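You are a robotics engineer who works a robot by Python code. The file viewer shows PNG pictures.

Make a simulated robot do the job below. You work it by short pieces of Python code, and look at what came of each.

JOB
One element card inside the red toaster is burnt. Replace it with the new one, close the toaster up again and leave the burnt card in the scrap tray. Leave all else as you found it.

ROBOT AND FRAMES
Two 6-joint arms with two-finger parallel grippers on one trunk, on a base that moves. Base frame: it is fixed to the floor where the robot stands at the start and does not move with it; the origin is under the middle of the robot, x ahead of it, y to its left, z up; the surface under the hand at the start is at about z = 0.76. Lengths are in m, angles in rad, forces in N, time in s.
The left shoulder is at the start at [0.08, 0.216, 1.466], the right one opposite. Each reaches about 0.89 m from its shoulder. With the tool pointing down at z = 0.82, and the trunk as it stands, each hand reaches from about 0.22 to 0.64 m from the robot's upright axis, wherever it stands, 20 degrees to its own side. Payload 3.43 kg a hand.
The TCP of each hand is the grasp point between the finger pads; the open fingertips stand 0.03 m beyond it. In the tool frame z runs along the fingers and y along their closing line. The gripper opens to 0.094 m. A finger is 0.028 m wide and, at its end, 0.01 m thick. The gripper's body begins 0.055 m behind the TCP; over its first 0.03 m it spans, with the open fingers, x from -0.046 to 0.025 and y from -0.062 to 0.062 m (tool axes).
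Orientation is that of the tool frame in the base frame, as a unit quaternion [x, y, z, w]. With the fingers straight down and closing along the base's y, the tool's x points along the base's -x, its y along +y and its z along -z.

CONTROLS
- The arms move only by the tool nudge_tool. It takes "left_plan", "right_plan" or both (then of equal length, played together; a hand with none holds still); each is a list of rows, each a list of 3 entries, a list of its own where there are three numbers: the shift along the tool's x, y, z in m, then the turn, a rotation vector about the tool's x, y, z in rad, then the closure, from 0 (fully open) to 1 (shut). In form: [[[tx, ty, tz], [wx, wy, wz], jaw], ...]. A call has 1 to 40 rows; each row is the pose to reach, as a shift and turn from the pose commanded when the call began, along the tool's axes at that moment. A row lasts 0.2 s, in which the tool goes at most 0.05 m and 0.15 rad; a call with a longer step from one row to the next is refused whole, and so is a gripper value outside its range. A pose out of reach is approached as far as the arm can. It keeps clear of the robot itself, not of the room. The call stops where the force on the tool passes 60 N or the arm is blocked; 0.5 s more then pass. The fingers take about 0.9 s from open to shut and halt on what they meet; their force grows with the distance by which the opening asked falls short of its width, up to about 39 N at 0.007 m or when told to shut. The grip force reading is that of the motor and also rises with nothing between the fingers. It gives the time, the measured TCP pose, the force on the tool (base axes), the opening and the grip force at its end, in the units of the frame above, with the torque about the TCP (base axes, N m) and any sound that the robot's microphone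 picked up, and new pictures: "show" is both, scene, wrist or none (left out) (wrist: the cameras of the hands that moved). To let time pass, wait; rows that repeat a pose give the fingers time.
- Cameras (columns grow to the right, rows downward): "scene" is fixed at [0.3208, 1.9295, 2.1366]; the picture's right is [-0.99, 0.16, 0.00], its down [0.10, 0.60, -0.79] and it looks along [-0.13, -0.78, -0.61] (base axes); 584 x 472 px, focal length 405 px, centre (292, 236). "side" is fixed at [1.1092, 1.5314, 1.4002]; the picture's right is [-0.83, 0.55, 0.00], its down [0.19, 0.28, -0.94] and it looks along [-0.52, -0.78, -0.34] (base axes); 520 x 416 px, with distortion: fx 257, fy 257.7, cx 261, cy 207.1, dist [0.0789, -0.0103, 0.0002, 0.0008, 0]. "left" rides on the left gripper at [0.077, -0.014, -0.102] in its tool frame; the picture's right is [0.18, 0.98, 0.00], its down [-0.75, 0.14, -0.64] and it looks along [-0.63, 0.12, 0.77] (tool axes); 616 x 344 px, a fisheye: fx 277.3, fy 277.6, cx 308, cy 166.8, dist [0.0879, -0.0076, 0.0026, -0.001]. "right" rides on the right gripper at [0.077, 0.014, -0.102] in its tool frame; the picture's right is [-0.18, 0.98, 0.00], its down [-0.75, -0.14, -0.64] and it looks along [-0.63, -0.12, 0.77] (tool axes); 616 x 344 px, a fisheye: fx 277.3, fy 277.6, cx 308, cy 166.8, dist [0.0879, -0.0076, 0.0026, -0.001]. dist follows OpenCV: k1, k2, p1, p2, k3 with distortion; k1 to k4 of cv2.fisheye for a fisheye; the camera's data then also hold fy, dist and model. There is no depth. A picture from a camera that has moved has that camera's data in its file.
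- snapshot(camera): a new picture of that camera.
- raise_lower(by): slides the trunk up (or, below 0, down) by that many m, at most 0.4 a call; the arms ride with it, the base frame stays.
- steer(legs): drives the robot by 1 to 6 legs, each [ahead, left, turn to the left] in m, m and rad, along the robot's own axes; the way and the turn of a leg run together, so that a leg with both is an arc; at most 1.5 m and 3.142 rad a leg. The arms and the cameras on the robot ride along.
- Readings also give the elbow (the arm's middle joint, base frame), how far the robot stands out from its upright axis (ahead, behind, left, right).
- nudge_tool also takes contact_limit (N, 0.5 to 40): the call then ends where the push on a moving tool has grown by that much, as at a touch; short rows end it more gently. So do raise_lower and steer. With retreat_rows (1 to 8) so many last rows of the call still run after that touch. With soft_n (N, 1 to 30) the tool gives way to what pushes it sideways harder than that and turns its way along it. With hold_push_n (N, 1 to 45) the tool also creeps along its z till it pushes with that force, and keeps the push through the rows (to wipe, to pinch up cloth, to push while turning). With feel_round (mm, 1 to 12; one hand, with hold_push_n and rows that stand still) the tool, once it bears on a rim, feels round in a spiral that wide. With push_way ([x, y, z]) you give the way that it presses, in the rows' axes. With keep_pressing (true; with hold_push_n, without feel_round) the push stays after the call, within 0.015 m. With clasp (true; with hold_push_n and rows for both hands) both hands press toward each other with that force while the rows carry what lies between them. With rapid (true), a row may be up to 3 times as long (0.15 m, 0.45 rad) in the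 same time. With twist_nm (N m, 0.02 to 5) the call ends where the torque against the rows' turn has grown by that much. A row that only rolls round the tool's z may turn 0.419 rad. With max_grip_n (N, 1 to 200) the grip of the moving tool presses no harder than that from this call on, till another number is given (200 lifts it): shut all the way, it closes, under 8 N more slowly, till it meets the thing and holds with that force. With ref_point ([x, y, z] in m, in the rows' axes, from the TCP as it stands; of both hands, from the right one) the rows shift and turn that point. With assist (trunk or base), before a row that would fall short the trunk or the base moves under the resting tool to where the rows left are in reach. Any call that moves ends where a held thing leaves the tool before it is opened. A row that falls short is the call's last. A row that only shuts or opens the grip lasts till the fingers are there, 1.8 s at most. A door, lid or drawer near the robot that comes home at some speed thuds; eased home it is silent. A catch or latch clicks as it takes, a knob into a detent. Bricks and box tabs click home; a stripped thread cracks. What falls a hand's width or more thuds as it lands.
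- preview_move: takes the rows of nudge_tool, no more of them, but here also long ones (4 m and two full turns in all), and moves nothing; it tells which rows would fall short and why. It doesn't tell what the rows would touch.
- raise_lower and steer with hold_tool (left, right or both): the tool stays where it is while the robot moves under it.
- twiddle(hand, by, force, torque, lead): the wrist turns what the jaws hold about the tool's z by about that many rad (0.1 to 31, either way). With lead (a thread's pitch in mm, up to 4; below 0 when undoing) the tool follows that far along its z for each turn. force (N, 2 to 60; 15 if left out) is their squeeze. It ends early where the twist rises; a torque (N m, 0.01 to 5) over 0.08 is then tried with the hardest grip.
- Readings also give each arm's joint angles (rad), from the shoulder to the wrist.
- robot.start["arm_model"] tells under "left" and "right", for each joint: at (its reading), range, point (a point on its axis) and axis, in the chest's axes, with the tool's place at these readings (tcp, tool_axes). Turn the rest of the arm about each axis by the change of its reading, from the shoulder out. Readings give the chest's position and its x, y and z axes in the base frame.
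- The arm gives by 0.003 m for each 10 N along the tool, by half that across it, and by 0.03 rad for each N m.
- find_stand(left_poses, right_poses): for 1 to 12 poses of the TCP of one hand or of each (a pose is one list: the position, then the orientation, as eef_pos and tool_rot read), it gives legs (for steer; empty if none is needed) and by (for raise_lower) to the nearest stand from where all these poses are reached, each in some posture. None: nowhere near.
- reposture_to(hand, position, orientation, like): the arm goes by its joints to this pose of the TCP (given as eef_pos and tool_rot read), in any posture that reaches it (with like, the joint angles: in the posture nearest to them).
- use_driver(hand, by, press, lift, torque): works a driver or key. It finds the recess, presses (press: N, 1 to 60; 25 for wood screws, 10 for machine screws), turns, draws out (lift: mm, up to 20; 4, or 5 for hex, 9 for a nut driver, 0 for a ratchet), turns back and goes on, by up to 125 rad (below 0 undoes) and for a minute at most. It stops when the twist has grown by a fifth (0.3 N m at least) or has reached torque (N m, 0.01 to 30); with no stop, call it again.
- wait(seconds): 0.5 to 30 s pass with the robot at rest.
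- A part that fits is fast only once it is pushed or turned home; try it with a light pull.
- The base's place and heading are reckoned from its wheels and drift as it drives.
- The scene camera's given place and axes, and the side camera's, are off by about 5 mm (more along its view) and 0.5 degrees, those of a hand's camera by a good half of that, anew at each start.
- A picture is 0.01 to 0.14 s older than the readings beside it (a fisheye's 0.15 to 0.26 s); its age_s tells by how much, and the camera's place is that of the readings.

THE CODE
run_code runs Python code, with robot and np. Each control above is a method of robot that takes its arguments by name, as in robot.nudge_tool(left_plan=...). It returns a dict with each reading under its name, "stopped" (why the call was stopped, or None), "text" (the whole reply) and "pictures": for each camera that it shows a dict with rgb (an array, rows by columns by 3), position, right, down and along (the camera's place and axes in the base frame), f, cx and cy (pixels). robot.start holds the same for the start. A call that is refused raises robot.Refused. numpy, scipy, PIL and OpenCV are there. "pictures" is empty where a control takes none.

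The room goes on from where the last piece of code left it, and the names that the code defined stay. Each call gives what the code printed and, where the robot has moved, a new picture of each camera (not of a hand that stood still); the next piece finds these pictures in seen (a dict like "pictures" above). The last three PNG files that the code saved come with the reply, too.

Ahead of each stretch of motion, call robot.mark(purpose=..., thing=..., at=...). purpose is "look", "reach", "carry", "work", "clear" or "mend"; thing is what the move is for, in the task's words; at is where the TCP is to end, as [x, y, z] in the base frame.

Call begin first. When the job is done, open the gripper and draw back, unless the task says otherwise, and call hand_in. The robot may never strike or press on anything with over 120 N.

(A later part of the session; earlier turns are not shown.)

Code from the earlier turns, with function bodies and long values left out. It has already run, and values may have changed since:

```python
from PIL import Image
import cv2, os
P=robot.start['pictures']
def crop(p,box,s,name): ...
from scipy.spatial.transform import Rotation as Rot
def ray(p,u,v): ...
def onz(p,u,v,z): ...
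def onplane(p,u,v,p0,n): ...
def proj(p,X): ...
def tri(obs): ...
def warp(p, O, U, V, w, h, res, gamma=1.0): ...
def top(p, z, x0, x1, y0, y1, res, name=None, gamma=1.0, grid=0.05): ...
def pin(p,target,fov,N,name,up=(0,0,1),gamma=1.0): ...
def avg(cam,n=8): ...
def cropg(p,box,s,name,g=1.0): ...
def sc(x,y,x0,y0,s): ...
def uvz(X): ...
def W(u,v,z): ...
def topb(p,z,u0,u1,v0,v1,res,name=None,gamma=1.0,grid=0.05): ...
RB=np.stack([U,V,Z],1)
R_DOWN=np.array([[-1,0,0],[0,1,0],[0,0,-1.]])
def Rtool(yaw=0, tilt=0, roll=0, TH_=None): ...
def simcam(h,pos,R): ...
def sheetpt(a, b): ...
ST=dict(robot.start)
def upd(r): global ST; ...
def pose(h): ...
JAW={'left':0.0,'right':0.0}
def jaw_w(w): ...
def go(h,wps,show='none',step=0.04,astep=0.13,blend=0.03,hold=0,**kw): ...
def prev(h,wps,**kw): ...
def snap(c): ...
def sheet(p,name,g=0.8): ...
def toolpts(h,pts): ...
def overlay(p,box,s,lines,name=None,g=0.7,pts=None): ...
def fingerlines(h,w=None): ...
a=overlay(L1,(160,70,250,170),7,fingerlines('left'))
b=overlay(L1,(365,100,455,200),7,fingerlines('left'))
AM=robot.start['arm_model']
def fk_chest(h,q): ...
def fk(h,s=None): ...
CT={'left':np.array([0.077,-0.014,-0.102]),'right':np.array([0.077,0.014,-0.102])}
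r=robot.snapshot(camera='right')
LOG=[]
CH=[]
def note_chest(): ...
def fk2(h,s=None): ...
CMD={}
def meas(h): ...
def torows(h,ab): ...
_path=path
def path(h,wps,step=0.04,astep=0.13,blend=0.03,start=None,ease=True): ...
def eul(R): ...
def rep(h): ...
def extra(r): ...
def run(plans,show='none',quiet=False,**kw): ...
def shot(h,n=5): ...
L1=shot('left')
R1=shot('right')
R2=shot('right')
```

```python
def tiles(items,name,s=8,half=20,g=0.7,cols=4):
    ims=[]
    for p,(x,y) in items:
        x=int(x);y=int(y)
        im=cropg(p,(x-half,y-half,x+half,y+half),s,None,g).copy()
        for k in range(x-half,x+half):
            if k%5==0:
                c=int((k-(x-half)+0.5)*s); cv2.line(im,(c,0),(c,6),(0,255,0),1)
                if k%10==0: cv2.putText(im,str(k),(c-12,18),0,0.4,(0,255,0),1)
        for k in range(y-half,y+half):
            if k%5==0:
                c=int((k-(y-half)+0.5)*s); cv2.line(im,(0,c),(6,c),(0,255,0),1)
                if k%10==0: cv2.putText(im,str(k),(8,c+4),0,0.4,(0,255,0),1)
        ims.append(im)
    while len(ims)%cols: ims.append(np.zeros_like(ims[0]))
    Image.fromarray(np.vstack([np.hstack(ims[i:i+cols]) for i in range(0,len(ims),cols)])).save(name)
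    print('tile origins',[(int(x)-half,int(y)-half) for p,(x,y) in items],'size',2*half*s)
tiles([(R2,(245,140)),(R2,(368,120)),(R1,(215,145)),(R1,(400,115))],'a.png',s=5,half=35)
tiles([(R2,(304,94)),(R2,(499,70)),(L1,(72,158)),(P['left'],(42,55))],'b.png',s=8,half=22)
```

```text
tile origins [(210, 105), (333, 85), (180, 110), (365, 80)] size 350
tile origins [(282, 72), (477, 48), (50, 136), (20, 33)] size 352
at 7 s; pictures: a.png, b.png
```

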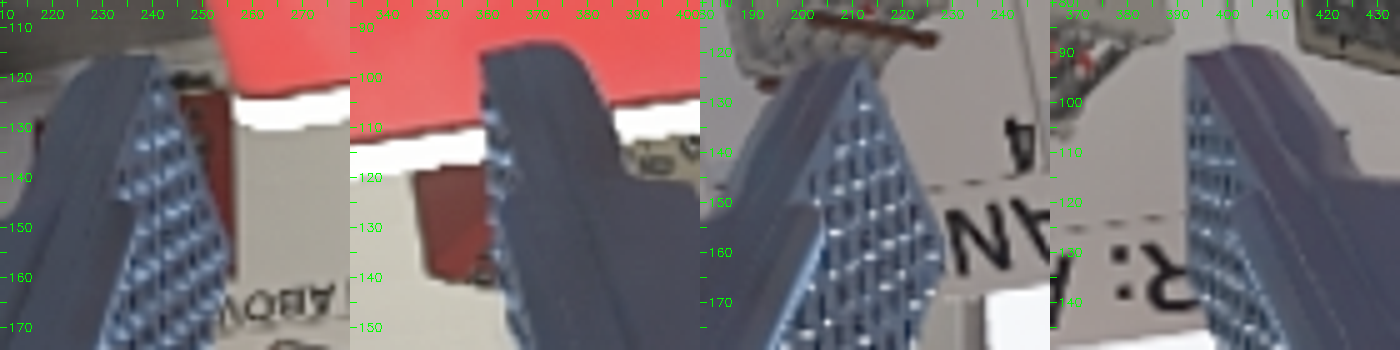

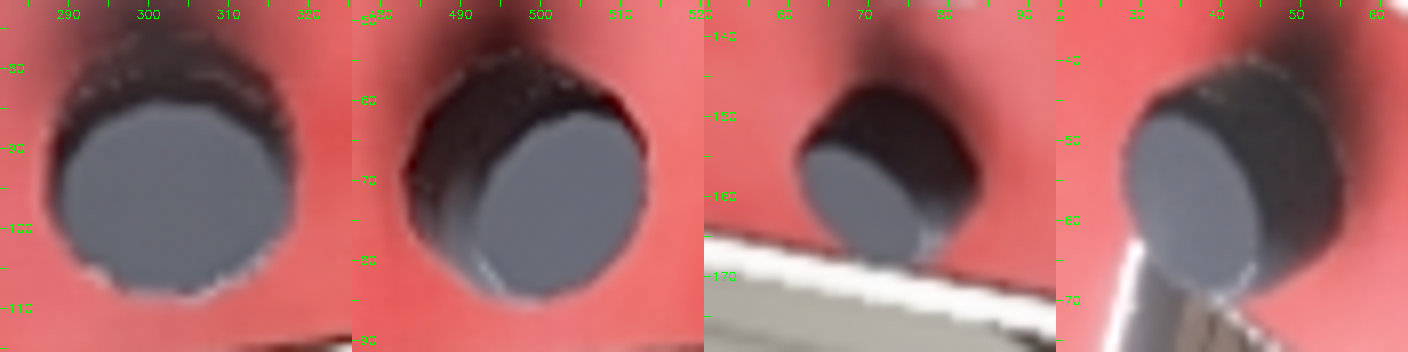

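```python
from scipy.optimize import least_squares
C0={'left':np.array([[0.184,-0.7535,-0.6312],[0.9829,0.141,0.1175],[0.0,-0.642,0.7667]]),'right':np.array([[-0.184,-0.7535,-0.6312],[0.9829,-0.141,-0.1175],[0.0,-0.642,0.7667]])}
for h in C0:
    u_,s_,v_=np.linalg.svd(C0[h]); C0[h]=u_@v_
MOUNT={'left':np.zeros(6),'right':np.zeros(6)}
def camfrom(h,pos,R,m=None,base=None):
    m=MOUNT[h] if m is None else m
    p=dict(P[h] if base is None else base); M=R@Rot.from_rotvec(m[3:]).as_matrix()@C0[h]
    p['position']=pos+R@(CT[h]+m[:3]); p['right'],p['down'],p['along']=M[:,0],M[:,1],M[:,2]; return p
def fused(p):
    # best guess of the tool pose at a shot: command, joint angles, two readings
    h=p['hand']; s={h+'_joint angles':p['q'],'chest position':[0,0,p['cz']]}
    f,F=fk2(h,s); e,E=p['eef']; c,C=p['cmd']; Rr=p['raw'][1]@C0[h].T
    u_,s_,v_=np.linalg.svd(Rr); Rr=u_@v_
    R=Rot.from_matrix([F,E,Rr,C]).mean(weights=[2,1,1,1]).as_matrix()
    r=p['raw'][0]-R@CT[h]
    return (2*f+e+r+c)/5,R
FING={'right':[(0.0602,1,-1,241.2,115.8,.5),(0.0602,-1,-1,256.2,157.6,1.5),(0.0602,1,1,358.6,95.2,.5),(0.0602,-1,1,360,137.6,2),(0.0941,1,-1,212.6,121,.5),(0.0941,-1,-1,228.2,160.6,1.5),(0.0941,1,1,392,90.2,.5),(0.0941,-1,1,392.4,132.6,2)],
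 'left':[(0.0938,1,-1,220.3,91.3,.7),(0.0938,-1,-1,219.3,135,2.5),(0.0938,1,1,395.3,119.9,.7),(0.0938,-1,1,379.6,158.9,2)]}
OBS=[(R2,'nRR',303.3,96.3),(R2,'nRL',502.8,73.2),(L1,'nRL',69.6,161.1)]
PT={'nRR':W(0.655,0.22,0.94),'nRL':W(0.657,0.38,0.94)}
SAMEZ=[['nRR','nRL','nFR','nFL']]
TIP=np.array([0.014,0.026]); EXTRA=[]
def bundle(verbose=True):
    global TIP
    pics=[]; 
    for o in OBS:
        if not any(o[0] is q for q in pics): pics.append(o[0])
    names=sorted(set(o[1] for o in OBS)); fz=[fused(p) for p in pics]
    idx=[[i for i,q in enumerate(pics) if q is o[0]][0] for o in OBS]
    x0=np.concatenate([MOUNT['left'],MOUNT['right'],TIP,np.zeros(6*len(pics)),np.concatenate([PT[n] for n in names])])
    def unpack(x):
        m={'left':x[:6],'right':x[6:12]}; dp=x[14:14+6*len(pics)].reshape(-1,6); X=dict(zip(names,x[14+6*len(pics):].reshape(-1,3)))
        cams=[camfrom(p['hand'],f[0]+d[:3],Rot.from_rotvec(d[3:]).as_matrix()@f[1],m[p['hand']],p) for p,f,d in zip(pics,fz,dp)]
        return m,x[12:14],dp,X,cams
    def res(x):
        m,tip,dp,X,cams=unpack(x); r=[]
        for o,i in zip(OBS,idx): r+=list((proj(cams[i],X[o[1]])-o[2:4])/(o[4] if len(o)>4 else 0.5))
        for h in FING:
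            c=camfrom(h,np.zeros(3),np.eye(3),m[h])
            for w,sx,sy,u,v,sg in FING[h]: r+=list((proj(c,np.array([sx*tip[0],sy*w/2,tip[1]]))-[u,v])/sg)
            r+=list(m[h][:3]/0.003)+list(m[h][3:]/0.005)
        r+=[(tip[0]-0.014)/0.002,(tip[1]-0.028)/0.003]
        r+=list((dp[:,:3]/0.0005).ravel())+list((dp[:,3:]/0.0015).ravel())
        for g in SAMEZ:
            zs=[X[n][2] for n in g if n in X]
            if len(zs)>1: r+=list((np.array(zs)-np.mean(zs))/0.0003)
        for f in EXTRA: r+=list(f(X))
        for n in names: r+=list((X[n]-PT[n])/0.1)
        return np.array(r)
    s=least_squares(res,x0,x_scale=1e-3); m,tip,dp,X,cams=unpack(s.x)
    cov=np.linalg.inv(s.jac.T@s.jac); sd=np.sqrt(np.diag(cov))
    MOUNT.update({k:v.copy() for k,v in m.items()}); TIP=tip.copy(); PT.update(X)
    for p in LOG:
        f=fused(p); c=camfrom(p['hand'],*f)
        for k in ('position','right','down','along'): p[k]=c[k]
    for p,c in zip(pics,cams):
        for k in ('position','right','down','along'): p[k]=c[k]
    if verbose:
        print('cost',round(s.cost,1),'n',len(s.fun),'tip',TIP.round(4))
        for h in MOUNT: print(h,(MOUNT[h]*1000).round(1))
        for i,n in enumerate(names): print(n,uvz(X[n]),(sd[14+6*len(pics)+3*i:][:3]*1000).round(1))
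        rr=s.fun[:2*len(OBS)].reshape(-1,2); print('big',[(o[1],i,r.round(1).tolist()) for o,i,r in zip(OBS,idx,rr) if abs(r).max()>2.5])
    return s
s=bundle(); print(s.fun.round(1)[:50])
```

```text
cost 6.4 n 64 tip [0.0134 0.0257]
left [ 0.7  0.5 -0.6 -1.1  0.8  1.5]
right [-1.5  2.2  2.9 -2.8 -0.1  1.7]
nRL [0.6603 0.3866 0.9374] [1.1 1.  2.2]
nRR [0.658  0.2239 0.9374] [0.8 1.  2.2]
big []
[-0.  -0.   0.   0.1 -0.  -0.1  0.9 -0.9  0.3 -1.3 -0.5 -0.2  1.2  0.8
 -0.9  0.7  0.8 -0.4 -0.1  0.3  0.1  1.1 -0.5  0.7  1.  -0.6 -0.   0.3
 -0.1 -0.1  0.3 -0.2  0.1  0.3 -0.1 -0.4  0.2  0.2 -0.2 -0.2  0.2  0.3
 -0.3 -0.8  0.1 -0.   0.  -0.1  0.  -0. ]
at 7 s; pictures: none, as the robot has not moved
```

```python
go('right',[(W(0.658,0.224,0.98),Rtool(-50,0),jaw_w(0.05))],astep=0.14)
R3=shot('right')
def circ(X,r,n=24): return [np.array(X)+r*np.array([np.cos(a),np.sin(a),0]) for a in np.linspace(0,2*np.pi,n+1)]
f=fused(R3); R3.update({k:v for k,v in camfrom('right',*f).items() if k in ('position','right','down','along')})
a=topb(R2,0.9225,0.56,0.70,0.16,0.45,0.00025,None,0.8,0.02); b=topb(R3,0.9225,0.56,0.70,0.16,0.45,0.00025,None,0.8,0.02)
Image.fromarray(np.vstack([a,b])).save('a.png')
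topb(L1,0.9225,0.56,0.70,0.16,0.45,0.00025,'b.png',0.8,0.02)
print(proj(R3,PT['nRR']),proj(R3,PT['nRL']))
tiles([(R3,proj(R3,PT['nRR']))],'c.png',s=8,half=35,cols=1)
```

```text
t 8.8 stopped: None
right cmd [0.658 0.224 0.98 ] [-50.  -0.   0.] | eef-cmd mm [ 0.3 -0.5  0.7] [-50.01  -0.09  -0.4 ] | fk-cmd [0.2 0.3 0.7] [-50.12  -0.07  -0.26]
    F [0.6 0.9 0.7] M [-0.01  0.01  0.  ] w 0.05 g 0.1 q [0.082, 0.565, 0.0, 1.14, -0.002, -1.709, 0.794] chest z 1.4659
   cam-cmd mm [-0.9 -1.  -0.5]
[304.6130809 111.5068698] [ 486.02698322 -146.82206884]
tile origins [(269, 76)] size 560
at 9 s; pictures: scene, right, side, a.png, b.png, c.png
```

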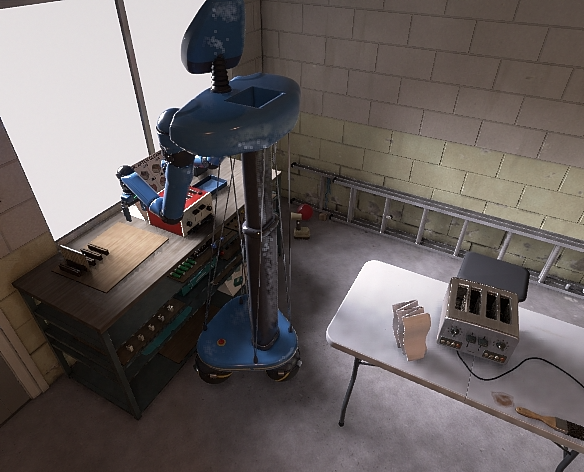

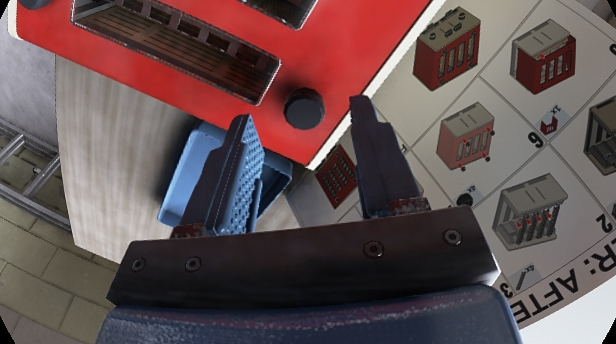

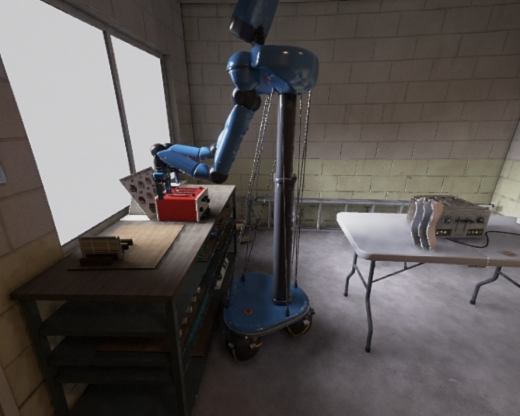

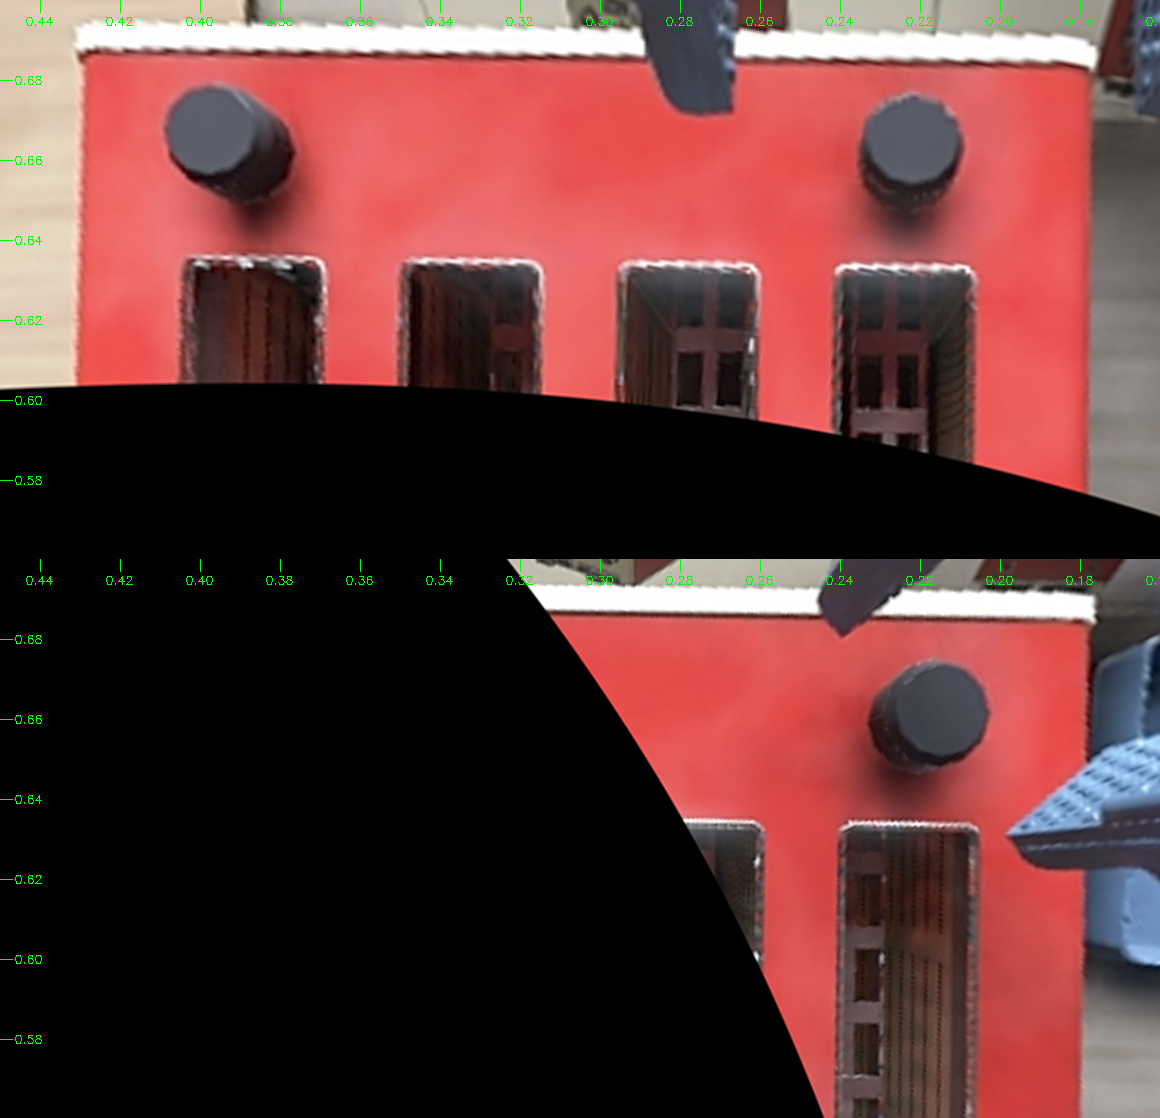

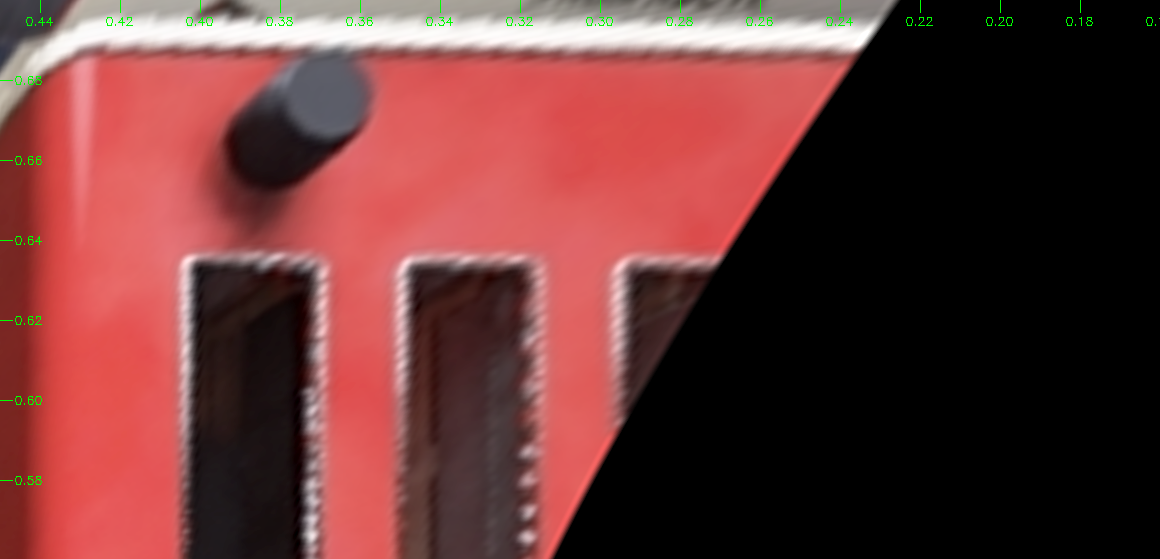

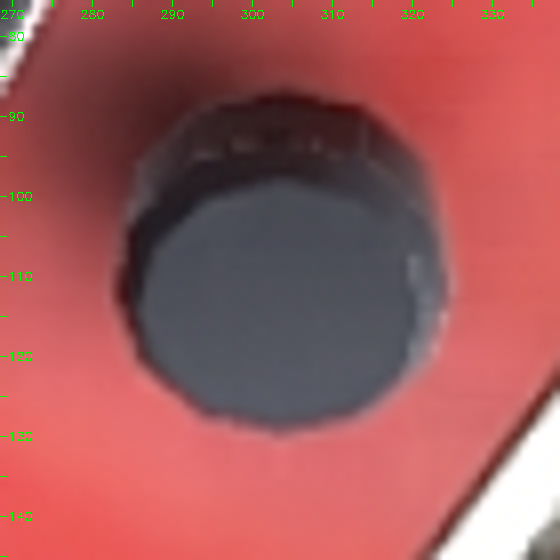

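```python
def addtop(p,name,x,y,z,u1,v1,res,sg=0.6):
    X=W(u1-y*res,v1-x*res,z); uv=proj(p,X); OBS.append((p,name,uv[0],uv[1],sg))
    if name not in PT: PT[name]=X
OBS.append((R3,'nRR',303.4,113.7))
for p,l in [(R2,dict(s4RL=(835,264),s4RR=(977,266),s3RL=(617,260),s3RR=(760,262),s1RL=(181,256),s1RR=(326,257),s2RL=(399,259),s2RR=(543,260))),
            (R3,dict(s4RL=(838,262),s4RR=(981,263),s3RR=(765,261))),
            (L1,dict(s1RL=(182,256),s1RR=(327,257),s2RL=(398,258),s2RR=(543,259),s3RL=(614,260)))]:
    for n,(x,y) in l.items(): addtop(p,n,x,y,0.9225,0.70,0.45,0.00025)
SAMEZ.append(['s%d%s%s'%(i,a,b) for i in range(1,5) for a in 'FR' for b in 'LR'])
FING['right']+=[(0.05,1,-1,249.5,114,1.0),(0.05,1,1,349,97,1.0)][:0]
s=bundle()
```

```text
cost 8.3 n 136 tip [0.0135 0.0257]
left [ 1.   0.7 -0.7 -0.   0.1  2.4]
right [-1.3  2.4  3.  -1.4 -0.7  2.1]
nRL [0.6603 0.3858 0.9378] [0.8 0.8 2.1]
nRR [0.6578 0.2231 0.9379] [0.5 0.8 2.1]
s1RL [0.636  0.4038 0.9227] [0.8 0.9 2.1]
s1RR [0.6358 0.3676 0.9227] [0.8 0.8 2.1]
s2RL [0.6354 0.3496 0.9227] [0.7 0.8 2.1]
s2RR [0.6351 0.3136 0.9227] [0.7 0.7 2.1]
s3RL [0.6351 0.2952 0.9227] [0.7 0.7 2.1]
s3RR [0.6345 0.2593 0.9227] [0.5 0.6 2.1]
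s4RL [0.6342 0.2409 0.9226] [0.5 0.7 2.1]
s4RR [0.6339 0.2052 0.9226] [0.6 0.8 2.1]
big []
at 9 s; pictures: none, as the robot has not moved
```

```python
n=uvz(PT['nRR'])
go('right',[(W(n[0],n[1],0.952),Rtool(-50,0),jaw_w(0.034))],contact_limit=8,step=0.015)
R4=shot('right')
robot.mark(purpose='work',thing='rear right thumb nut: unscrew',at=W(n[0],n[1],0.957).tolist())
def twid(h,**kw):
    r=upd(robot.twiddle(hand=h,**kw)); note_chest(); extra(r); CMD[h]=meas(h); JAW[h]=jaw_w(r[h+'_gripper_width']); rep(h); print([k for k in r.keys() if k not in robot.start]); return r
if ST['stopped'] is None:
    r=twid('right',by=-31,force=15,torque=0.5,lead=-1.0)
Image.fromarray(R4['rgb']).save('a.png')
```

```text
t 10.4 stopped: None
right cmd [0.6578 0.2231 0.952 ] [-50.  -0.   0.] | eef-cmd mm [-0.2 -0.4 -1.2] [-50.1    0.09   0.24] | fk-cmd [-0.6 -0.2 -0.3] [-5.016e+01  1.000e-02  1.500e-01]
    F [-1.   0.2  0. ] M [-0.05  0.   -0.04] w 0.0343 g 0.0 q [0.086, 0.56, 0.0, 1.058, 0.002, -1.616, 0.791] chest z 1.4659
   cam-cmd mm [-2.5 -0.4 -1. ]
t 80.7 stopped: None
   fingers rolled: -15.9
   strokes: 7
right cmd [0.6576 0.2227 0.9537] [138.98   0.2    0.31] | eef-cmd mm [-0.1 -0.2 -0.6] [139.    0.2   0.3] | fk-cmd [0.1 0.2 0.6] [138.96   0.21   0.31]
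    F [0.3 0.8 0.2] M [-0.01 -0.01  0.01] w 0.038 g 0.0 q [0.084, 0.567, 0.0, 1.054, -0.002, -1.627, -2.508] chest z 1.4659
['left_mean force', 'right_mean force', 'fingers rolled', 'strokes']
at 81 s; pictures: scene, right, side, a.png
```

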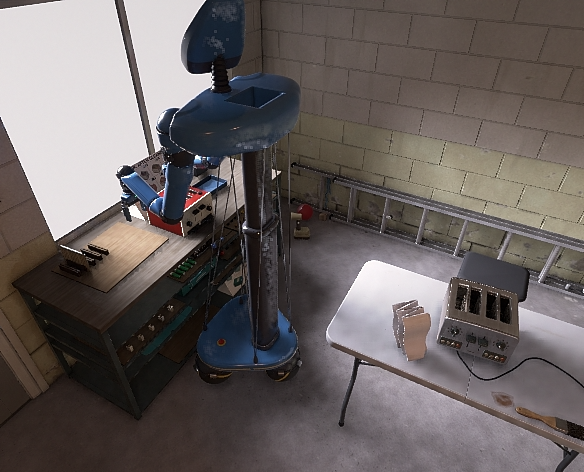

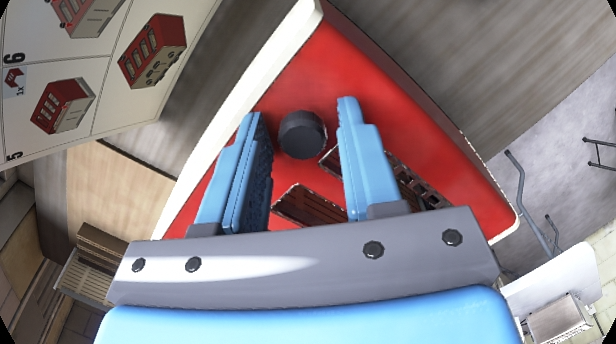

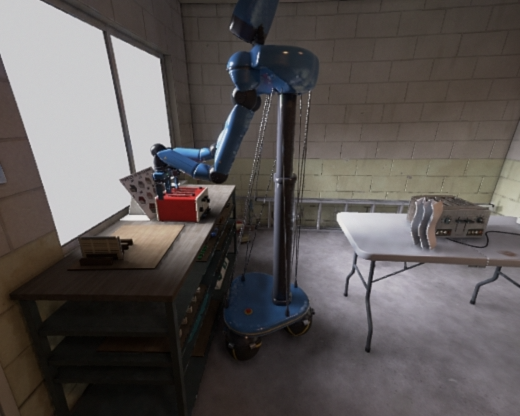

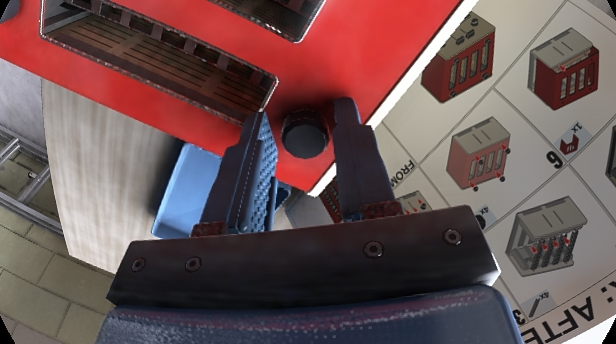

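```python
print(r['text'])
R5=shot('right')
def setcam(p):
    f=fused(p); p.update({k:v for k,v in camfrom(p['hand'],*f).items() if k in ('position','right','down','along')}); return p
setcam(R4);setcam(R5)
def cyl(X,r,h): return [circ(X,r),circ(np.array(X)-[0,0,h],r)]
a=overlay(R4,(265,90,345,170),8,cyl(PT['nRR'],0.0105,0.012),g=0.55);b=overlay(R5,(265,90,345,170),8,cyl(PT['nRR'],0.0105,0.012),g=0.55)
Image.fromarray(np.hstack([a,b])).save('a.png')
a=topb(R5,0.9227,0.56,0.70,0.16,0.45,0.00025,None,0.8,0.02); b=topb(R4,0.9227,0.56,0.70,0.16,0.45,0.00025,None,0.8,0.02)
Image.fromarray(np.vstack([a,b])).save('b.png')
```

```text
time: 80.7
left_eef_pos: [0.8072, 0.1674, 1.0181]
left_tool_rot: [0.312, 0.95, 0.001, 0.0]
left_ft_force: [0.0, 0.2, 0.3]
left_mean force: [0.11, 0.07, 0.14]
left_moment: [-0.02, 0.0, 0.01]
left_gripper_width: 0.0938
left_grasp_force: 0.0
left_joint angles: [-0.19, 0.286, 0.0, 1.702, 0.0, -1.988, 0.19]
left_elbow: [0.6021, 0.3944, 1.1305]
right_eef_pos: [0.6608, -0.2122, 0.9531]
right_tool_rot: [0.78, -0.626, -0.003, 0.001]
right_ft_force: [0.7, 0.5, 0.2]
right_mean force: [-0.38, 0.0, 0.1]
right_moment: [-0.01, 0.0, 0.01]
right_gripper_width: 0.038
right_grasp_force: 0.0
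right_joint angles: [0.084, 0.567, 0.0, 1.054, -0.002, -1.627, -2.508]
right_elbow: [0.4216, -0.0015, 1.1815]
trunk travel left (down, up): [-0.797, 0.043]
robot x, y, heading: [0.3154, 0.3656, -0.632]
stands out: [0.695, 0.351, 0.372, 0.37]
chest position: [0.3163, 0.3672, 1.4659]
chest axes: [[0.8047, -0.5937, -0.0002], [0.5937, 0.8047, 0.0], [0.0002, -0.0001, 1.0]]
fingers rolled: -15.9
strokes: 7
   cam-cmd mm [-0.4 -0.9 -0.3]
at 81 s; pictures: a.png, b.png
```

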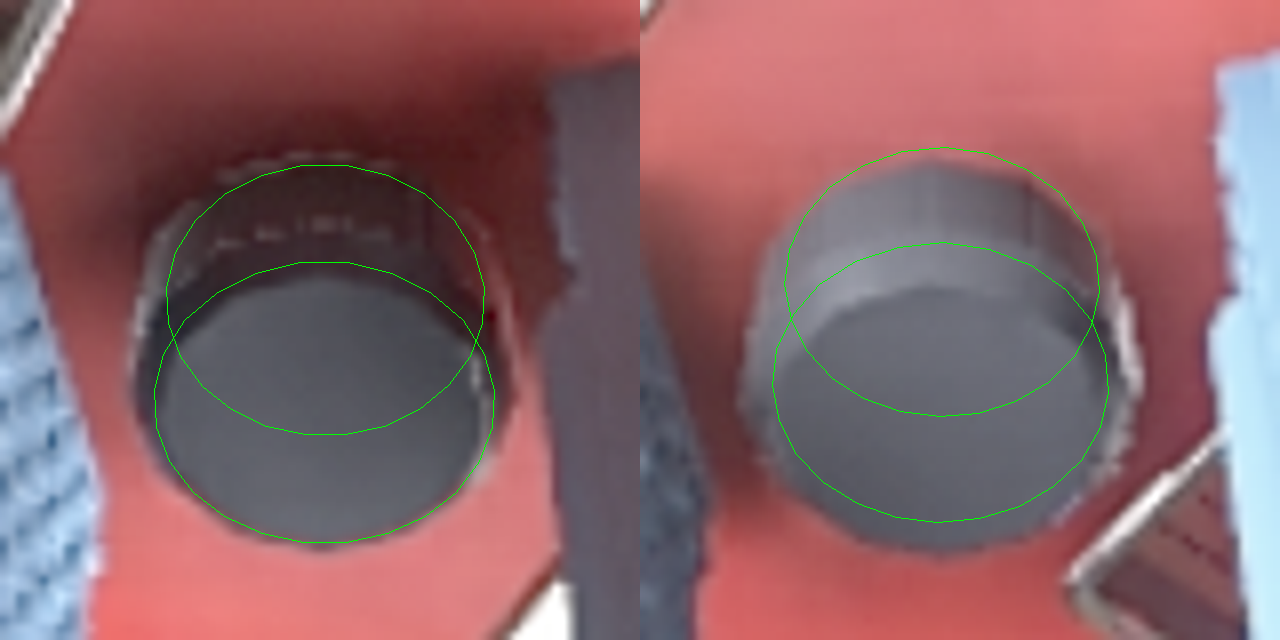

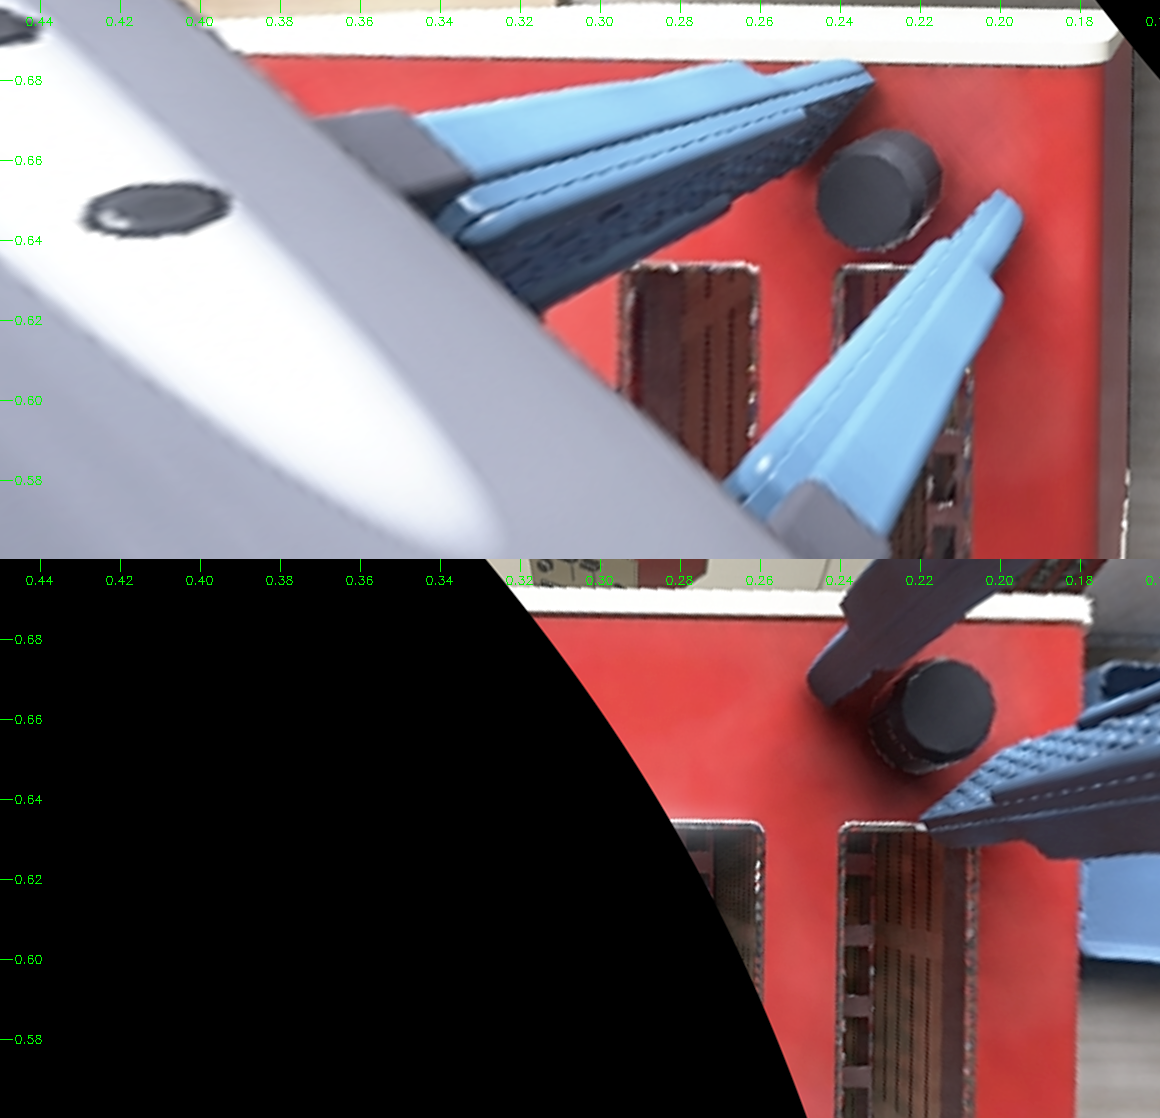

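```python
r=twid('right',by=-31,force=15,torque=0.5,lead=-1.5)
R6=setcam(shot('right'))
overlay(R6,(245,70,365,190),7,cyl(PT['nRR'],0.0105,0.012),'a.png',g=0.55)
```

```text
t 123.3 stopped: it has come off its thread and is still held
   fingers rolled: -9.425
   strokes: 4
   stopped: it has come off its thread and is still held
right cmd [0.6597 0.2228 0.9617] [138.75   0.29   0.56] | eef-cmd mm [-0.6 -0.4 -1. ] [138.84   0.39   0.61] | fk-cmd [0.6 0.4 1. ] [138.66   0.19   0.52]
    F [-0.4  0.6  0. ] M [-0.03  0.    0.  ] w 0.0239 g 14.0 q [0.082, 0.576, 0.0, 1.065, -0.005, -1.649, -2.501] chest z 1.4659
['fingers rolled', 'strokes']
   cam-cmd mm [-1.3 -0.5 -0.6]
at 123 s; pictures: scene, right, side, a.png
```

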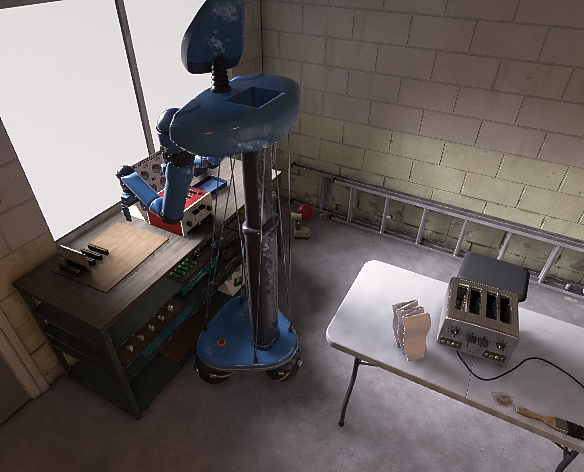

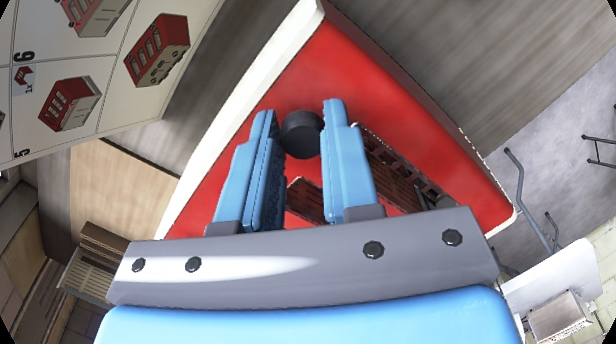

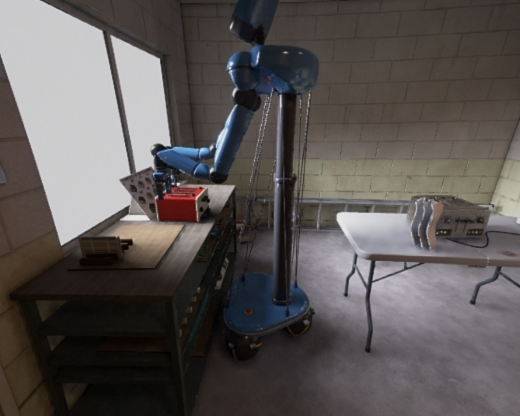

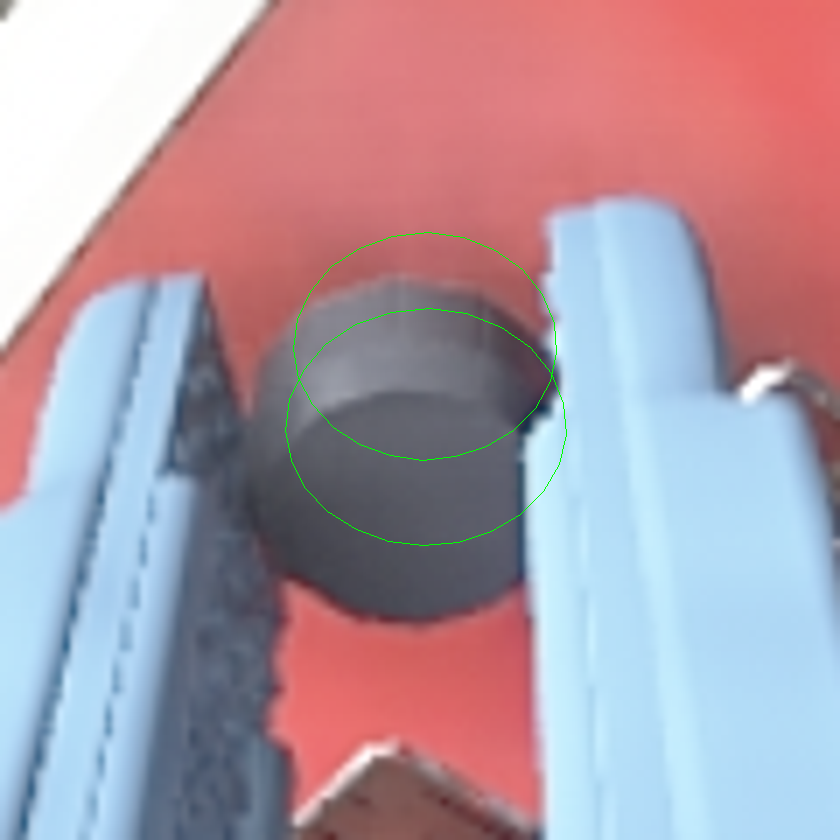

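```python
JAW['right']=1.0
robot.mark(purpose='carry',thing='rear right thumb nut to the free bench right of the toaster',at=W(0.50,0.05,0.80).tolist())
c=uvz(CMD['right'][0])
ab=path('right',[(W(c[0],c[1],0.992),Rtool(138.7,0),1)],step=0.02,ease=False)
ab+=path('right',[(W(0.51,0.10,1.0),Rtool(20,0),1)],start=ab[-1],astep=0.145)
run({'right':ab},max_grip_n=15)
R7=setcam(shot('right'))
topb(R7,0.9227,0.42,0.72,0.14,0.46,0.0003,'a.png',0.8,0.02)
cropg(avg('side',6),(150,160,230,230),12,'b.png',0.7)
```

```text
t 127.2 stopped: None
right cmd [0.51 0.1  1.  ] [20. -0.  0.] | eef-cmd mm [-2.5  1.3 -1.4] [20.06  0.23  0.03] | fk-cmd [-1.7  1.1  0.5] [20.03  0.18  0.03]
    F [-0.4  0.4  0.2] M [0.01 0.02 0.  ] w 0.0239 g 15.0 q [0.405, 0.227, 0.0, 1.726, 0.003, -1.951, -0.752] chest z 1.4659
   cam-cmd mm [-3.   0.1 -1.5]
at 127 s; pictures: scene, right, side, a.png, b.png
```

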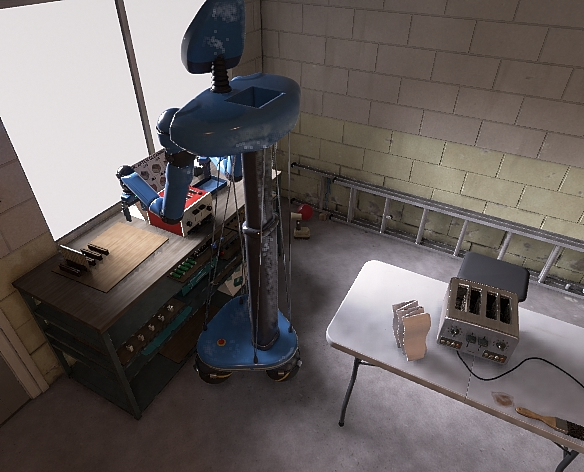

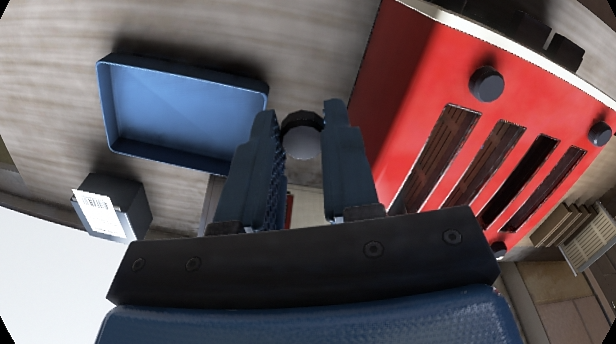

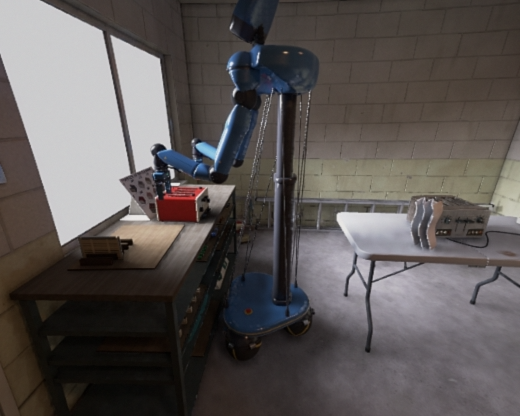

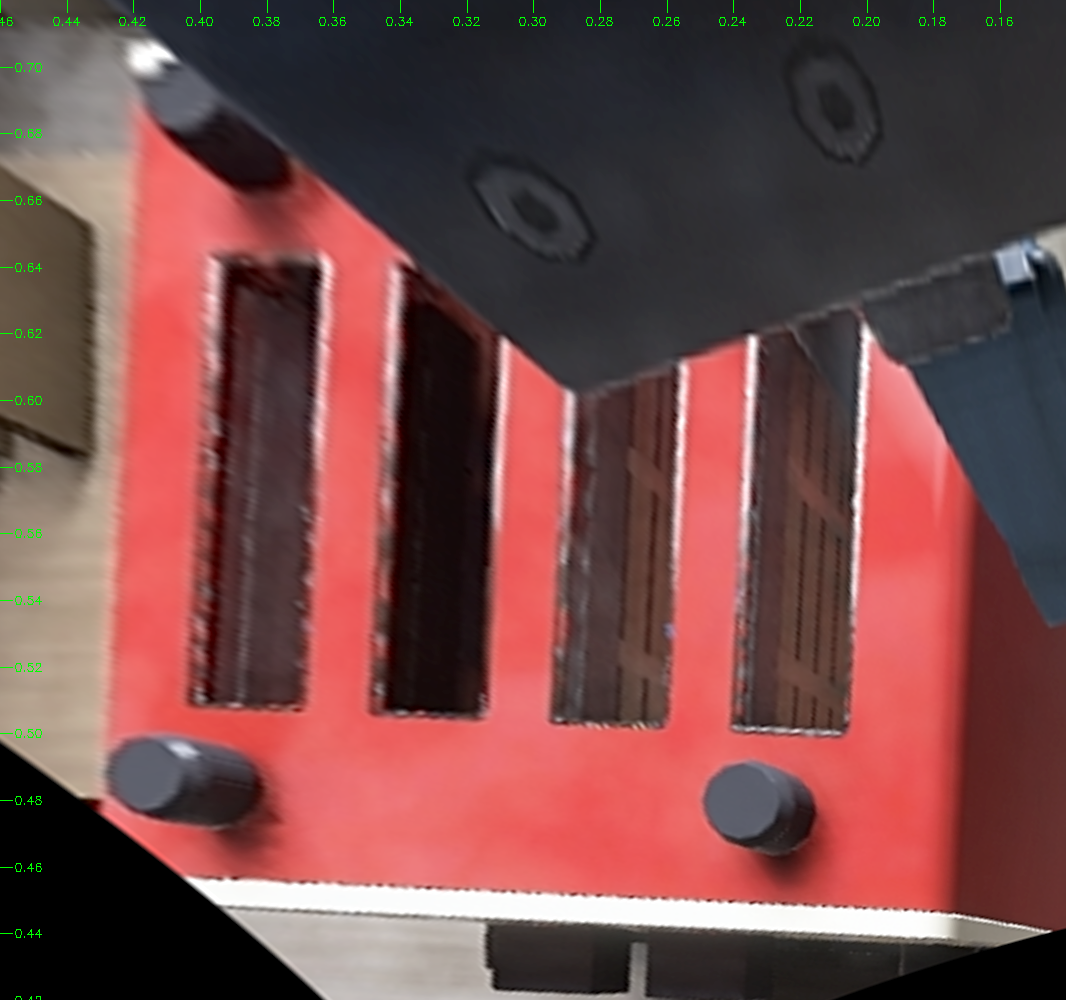

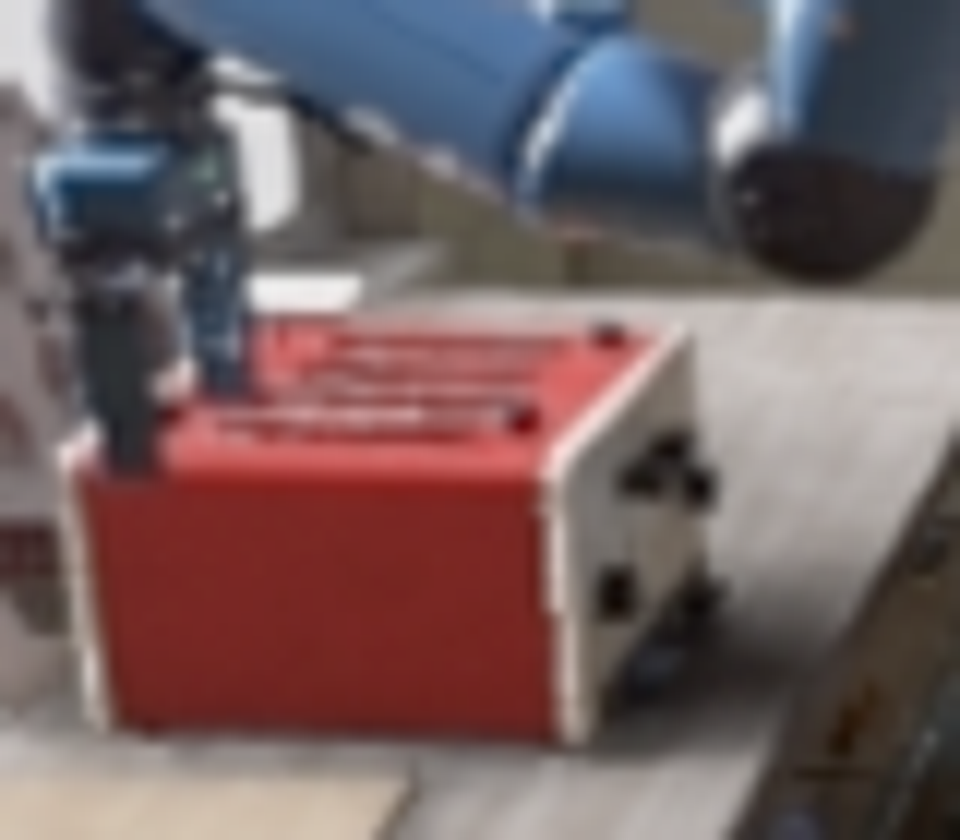

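```python
L2=setcam(shot('left'))
a=cropg(L1,(0,0,200,200),4,None); b=cropg(L2,(0,0,200,200),4,None)
Image.fromarray(np.hstack([a,b])).save('a.png')
a=topb(R6,0.9227,0.44,0.70,0.16,0.45,0.0004,None,0.8,0.02); b=topb(R5,0.9227,0.44,0.70,0.16,0.45,0.0004,None,0.8,0.02)
Image.fromarray(np.hstack([a,b])).save('b.png')
d=np.abs(L1['rgb'].astype(float)-L2['rgb']).clip(0,60)*4
cropg(d.astype(np.uint8),(0,0,300,300),3,'c.png')
```

```text
cam-cmd mm [-0.4 -1.6 -0.3]
at 127 s; pictures: a.png, b.png, c.png
```

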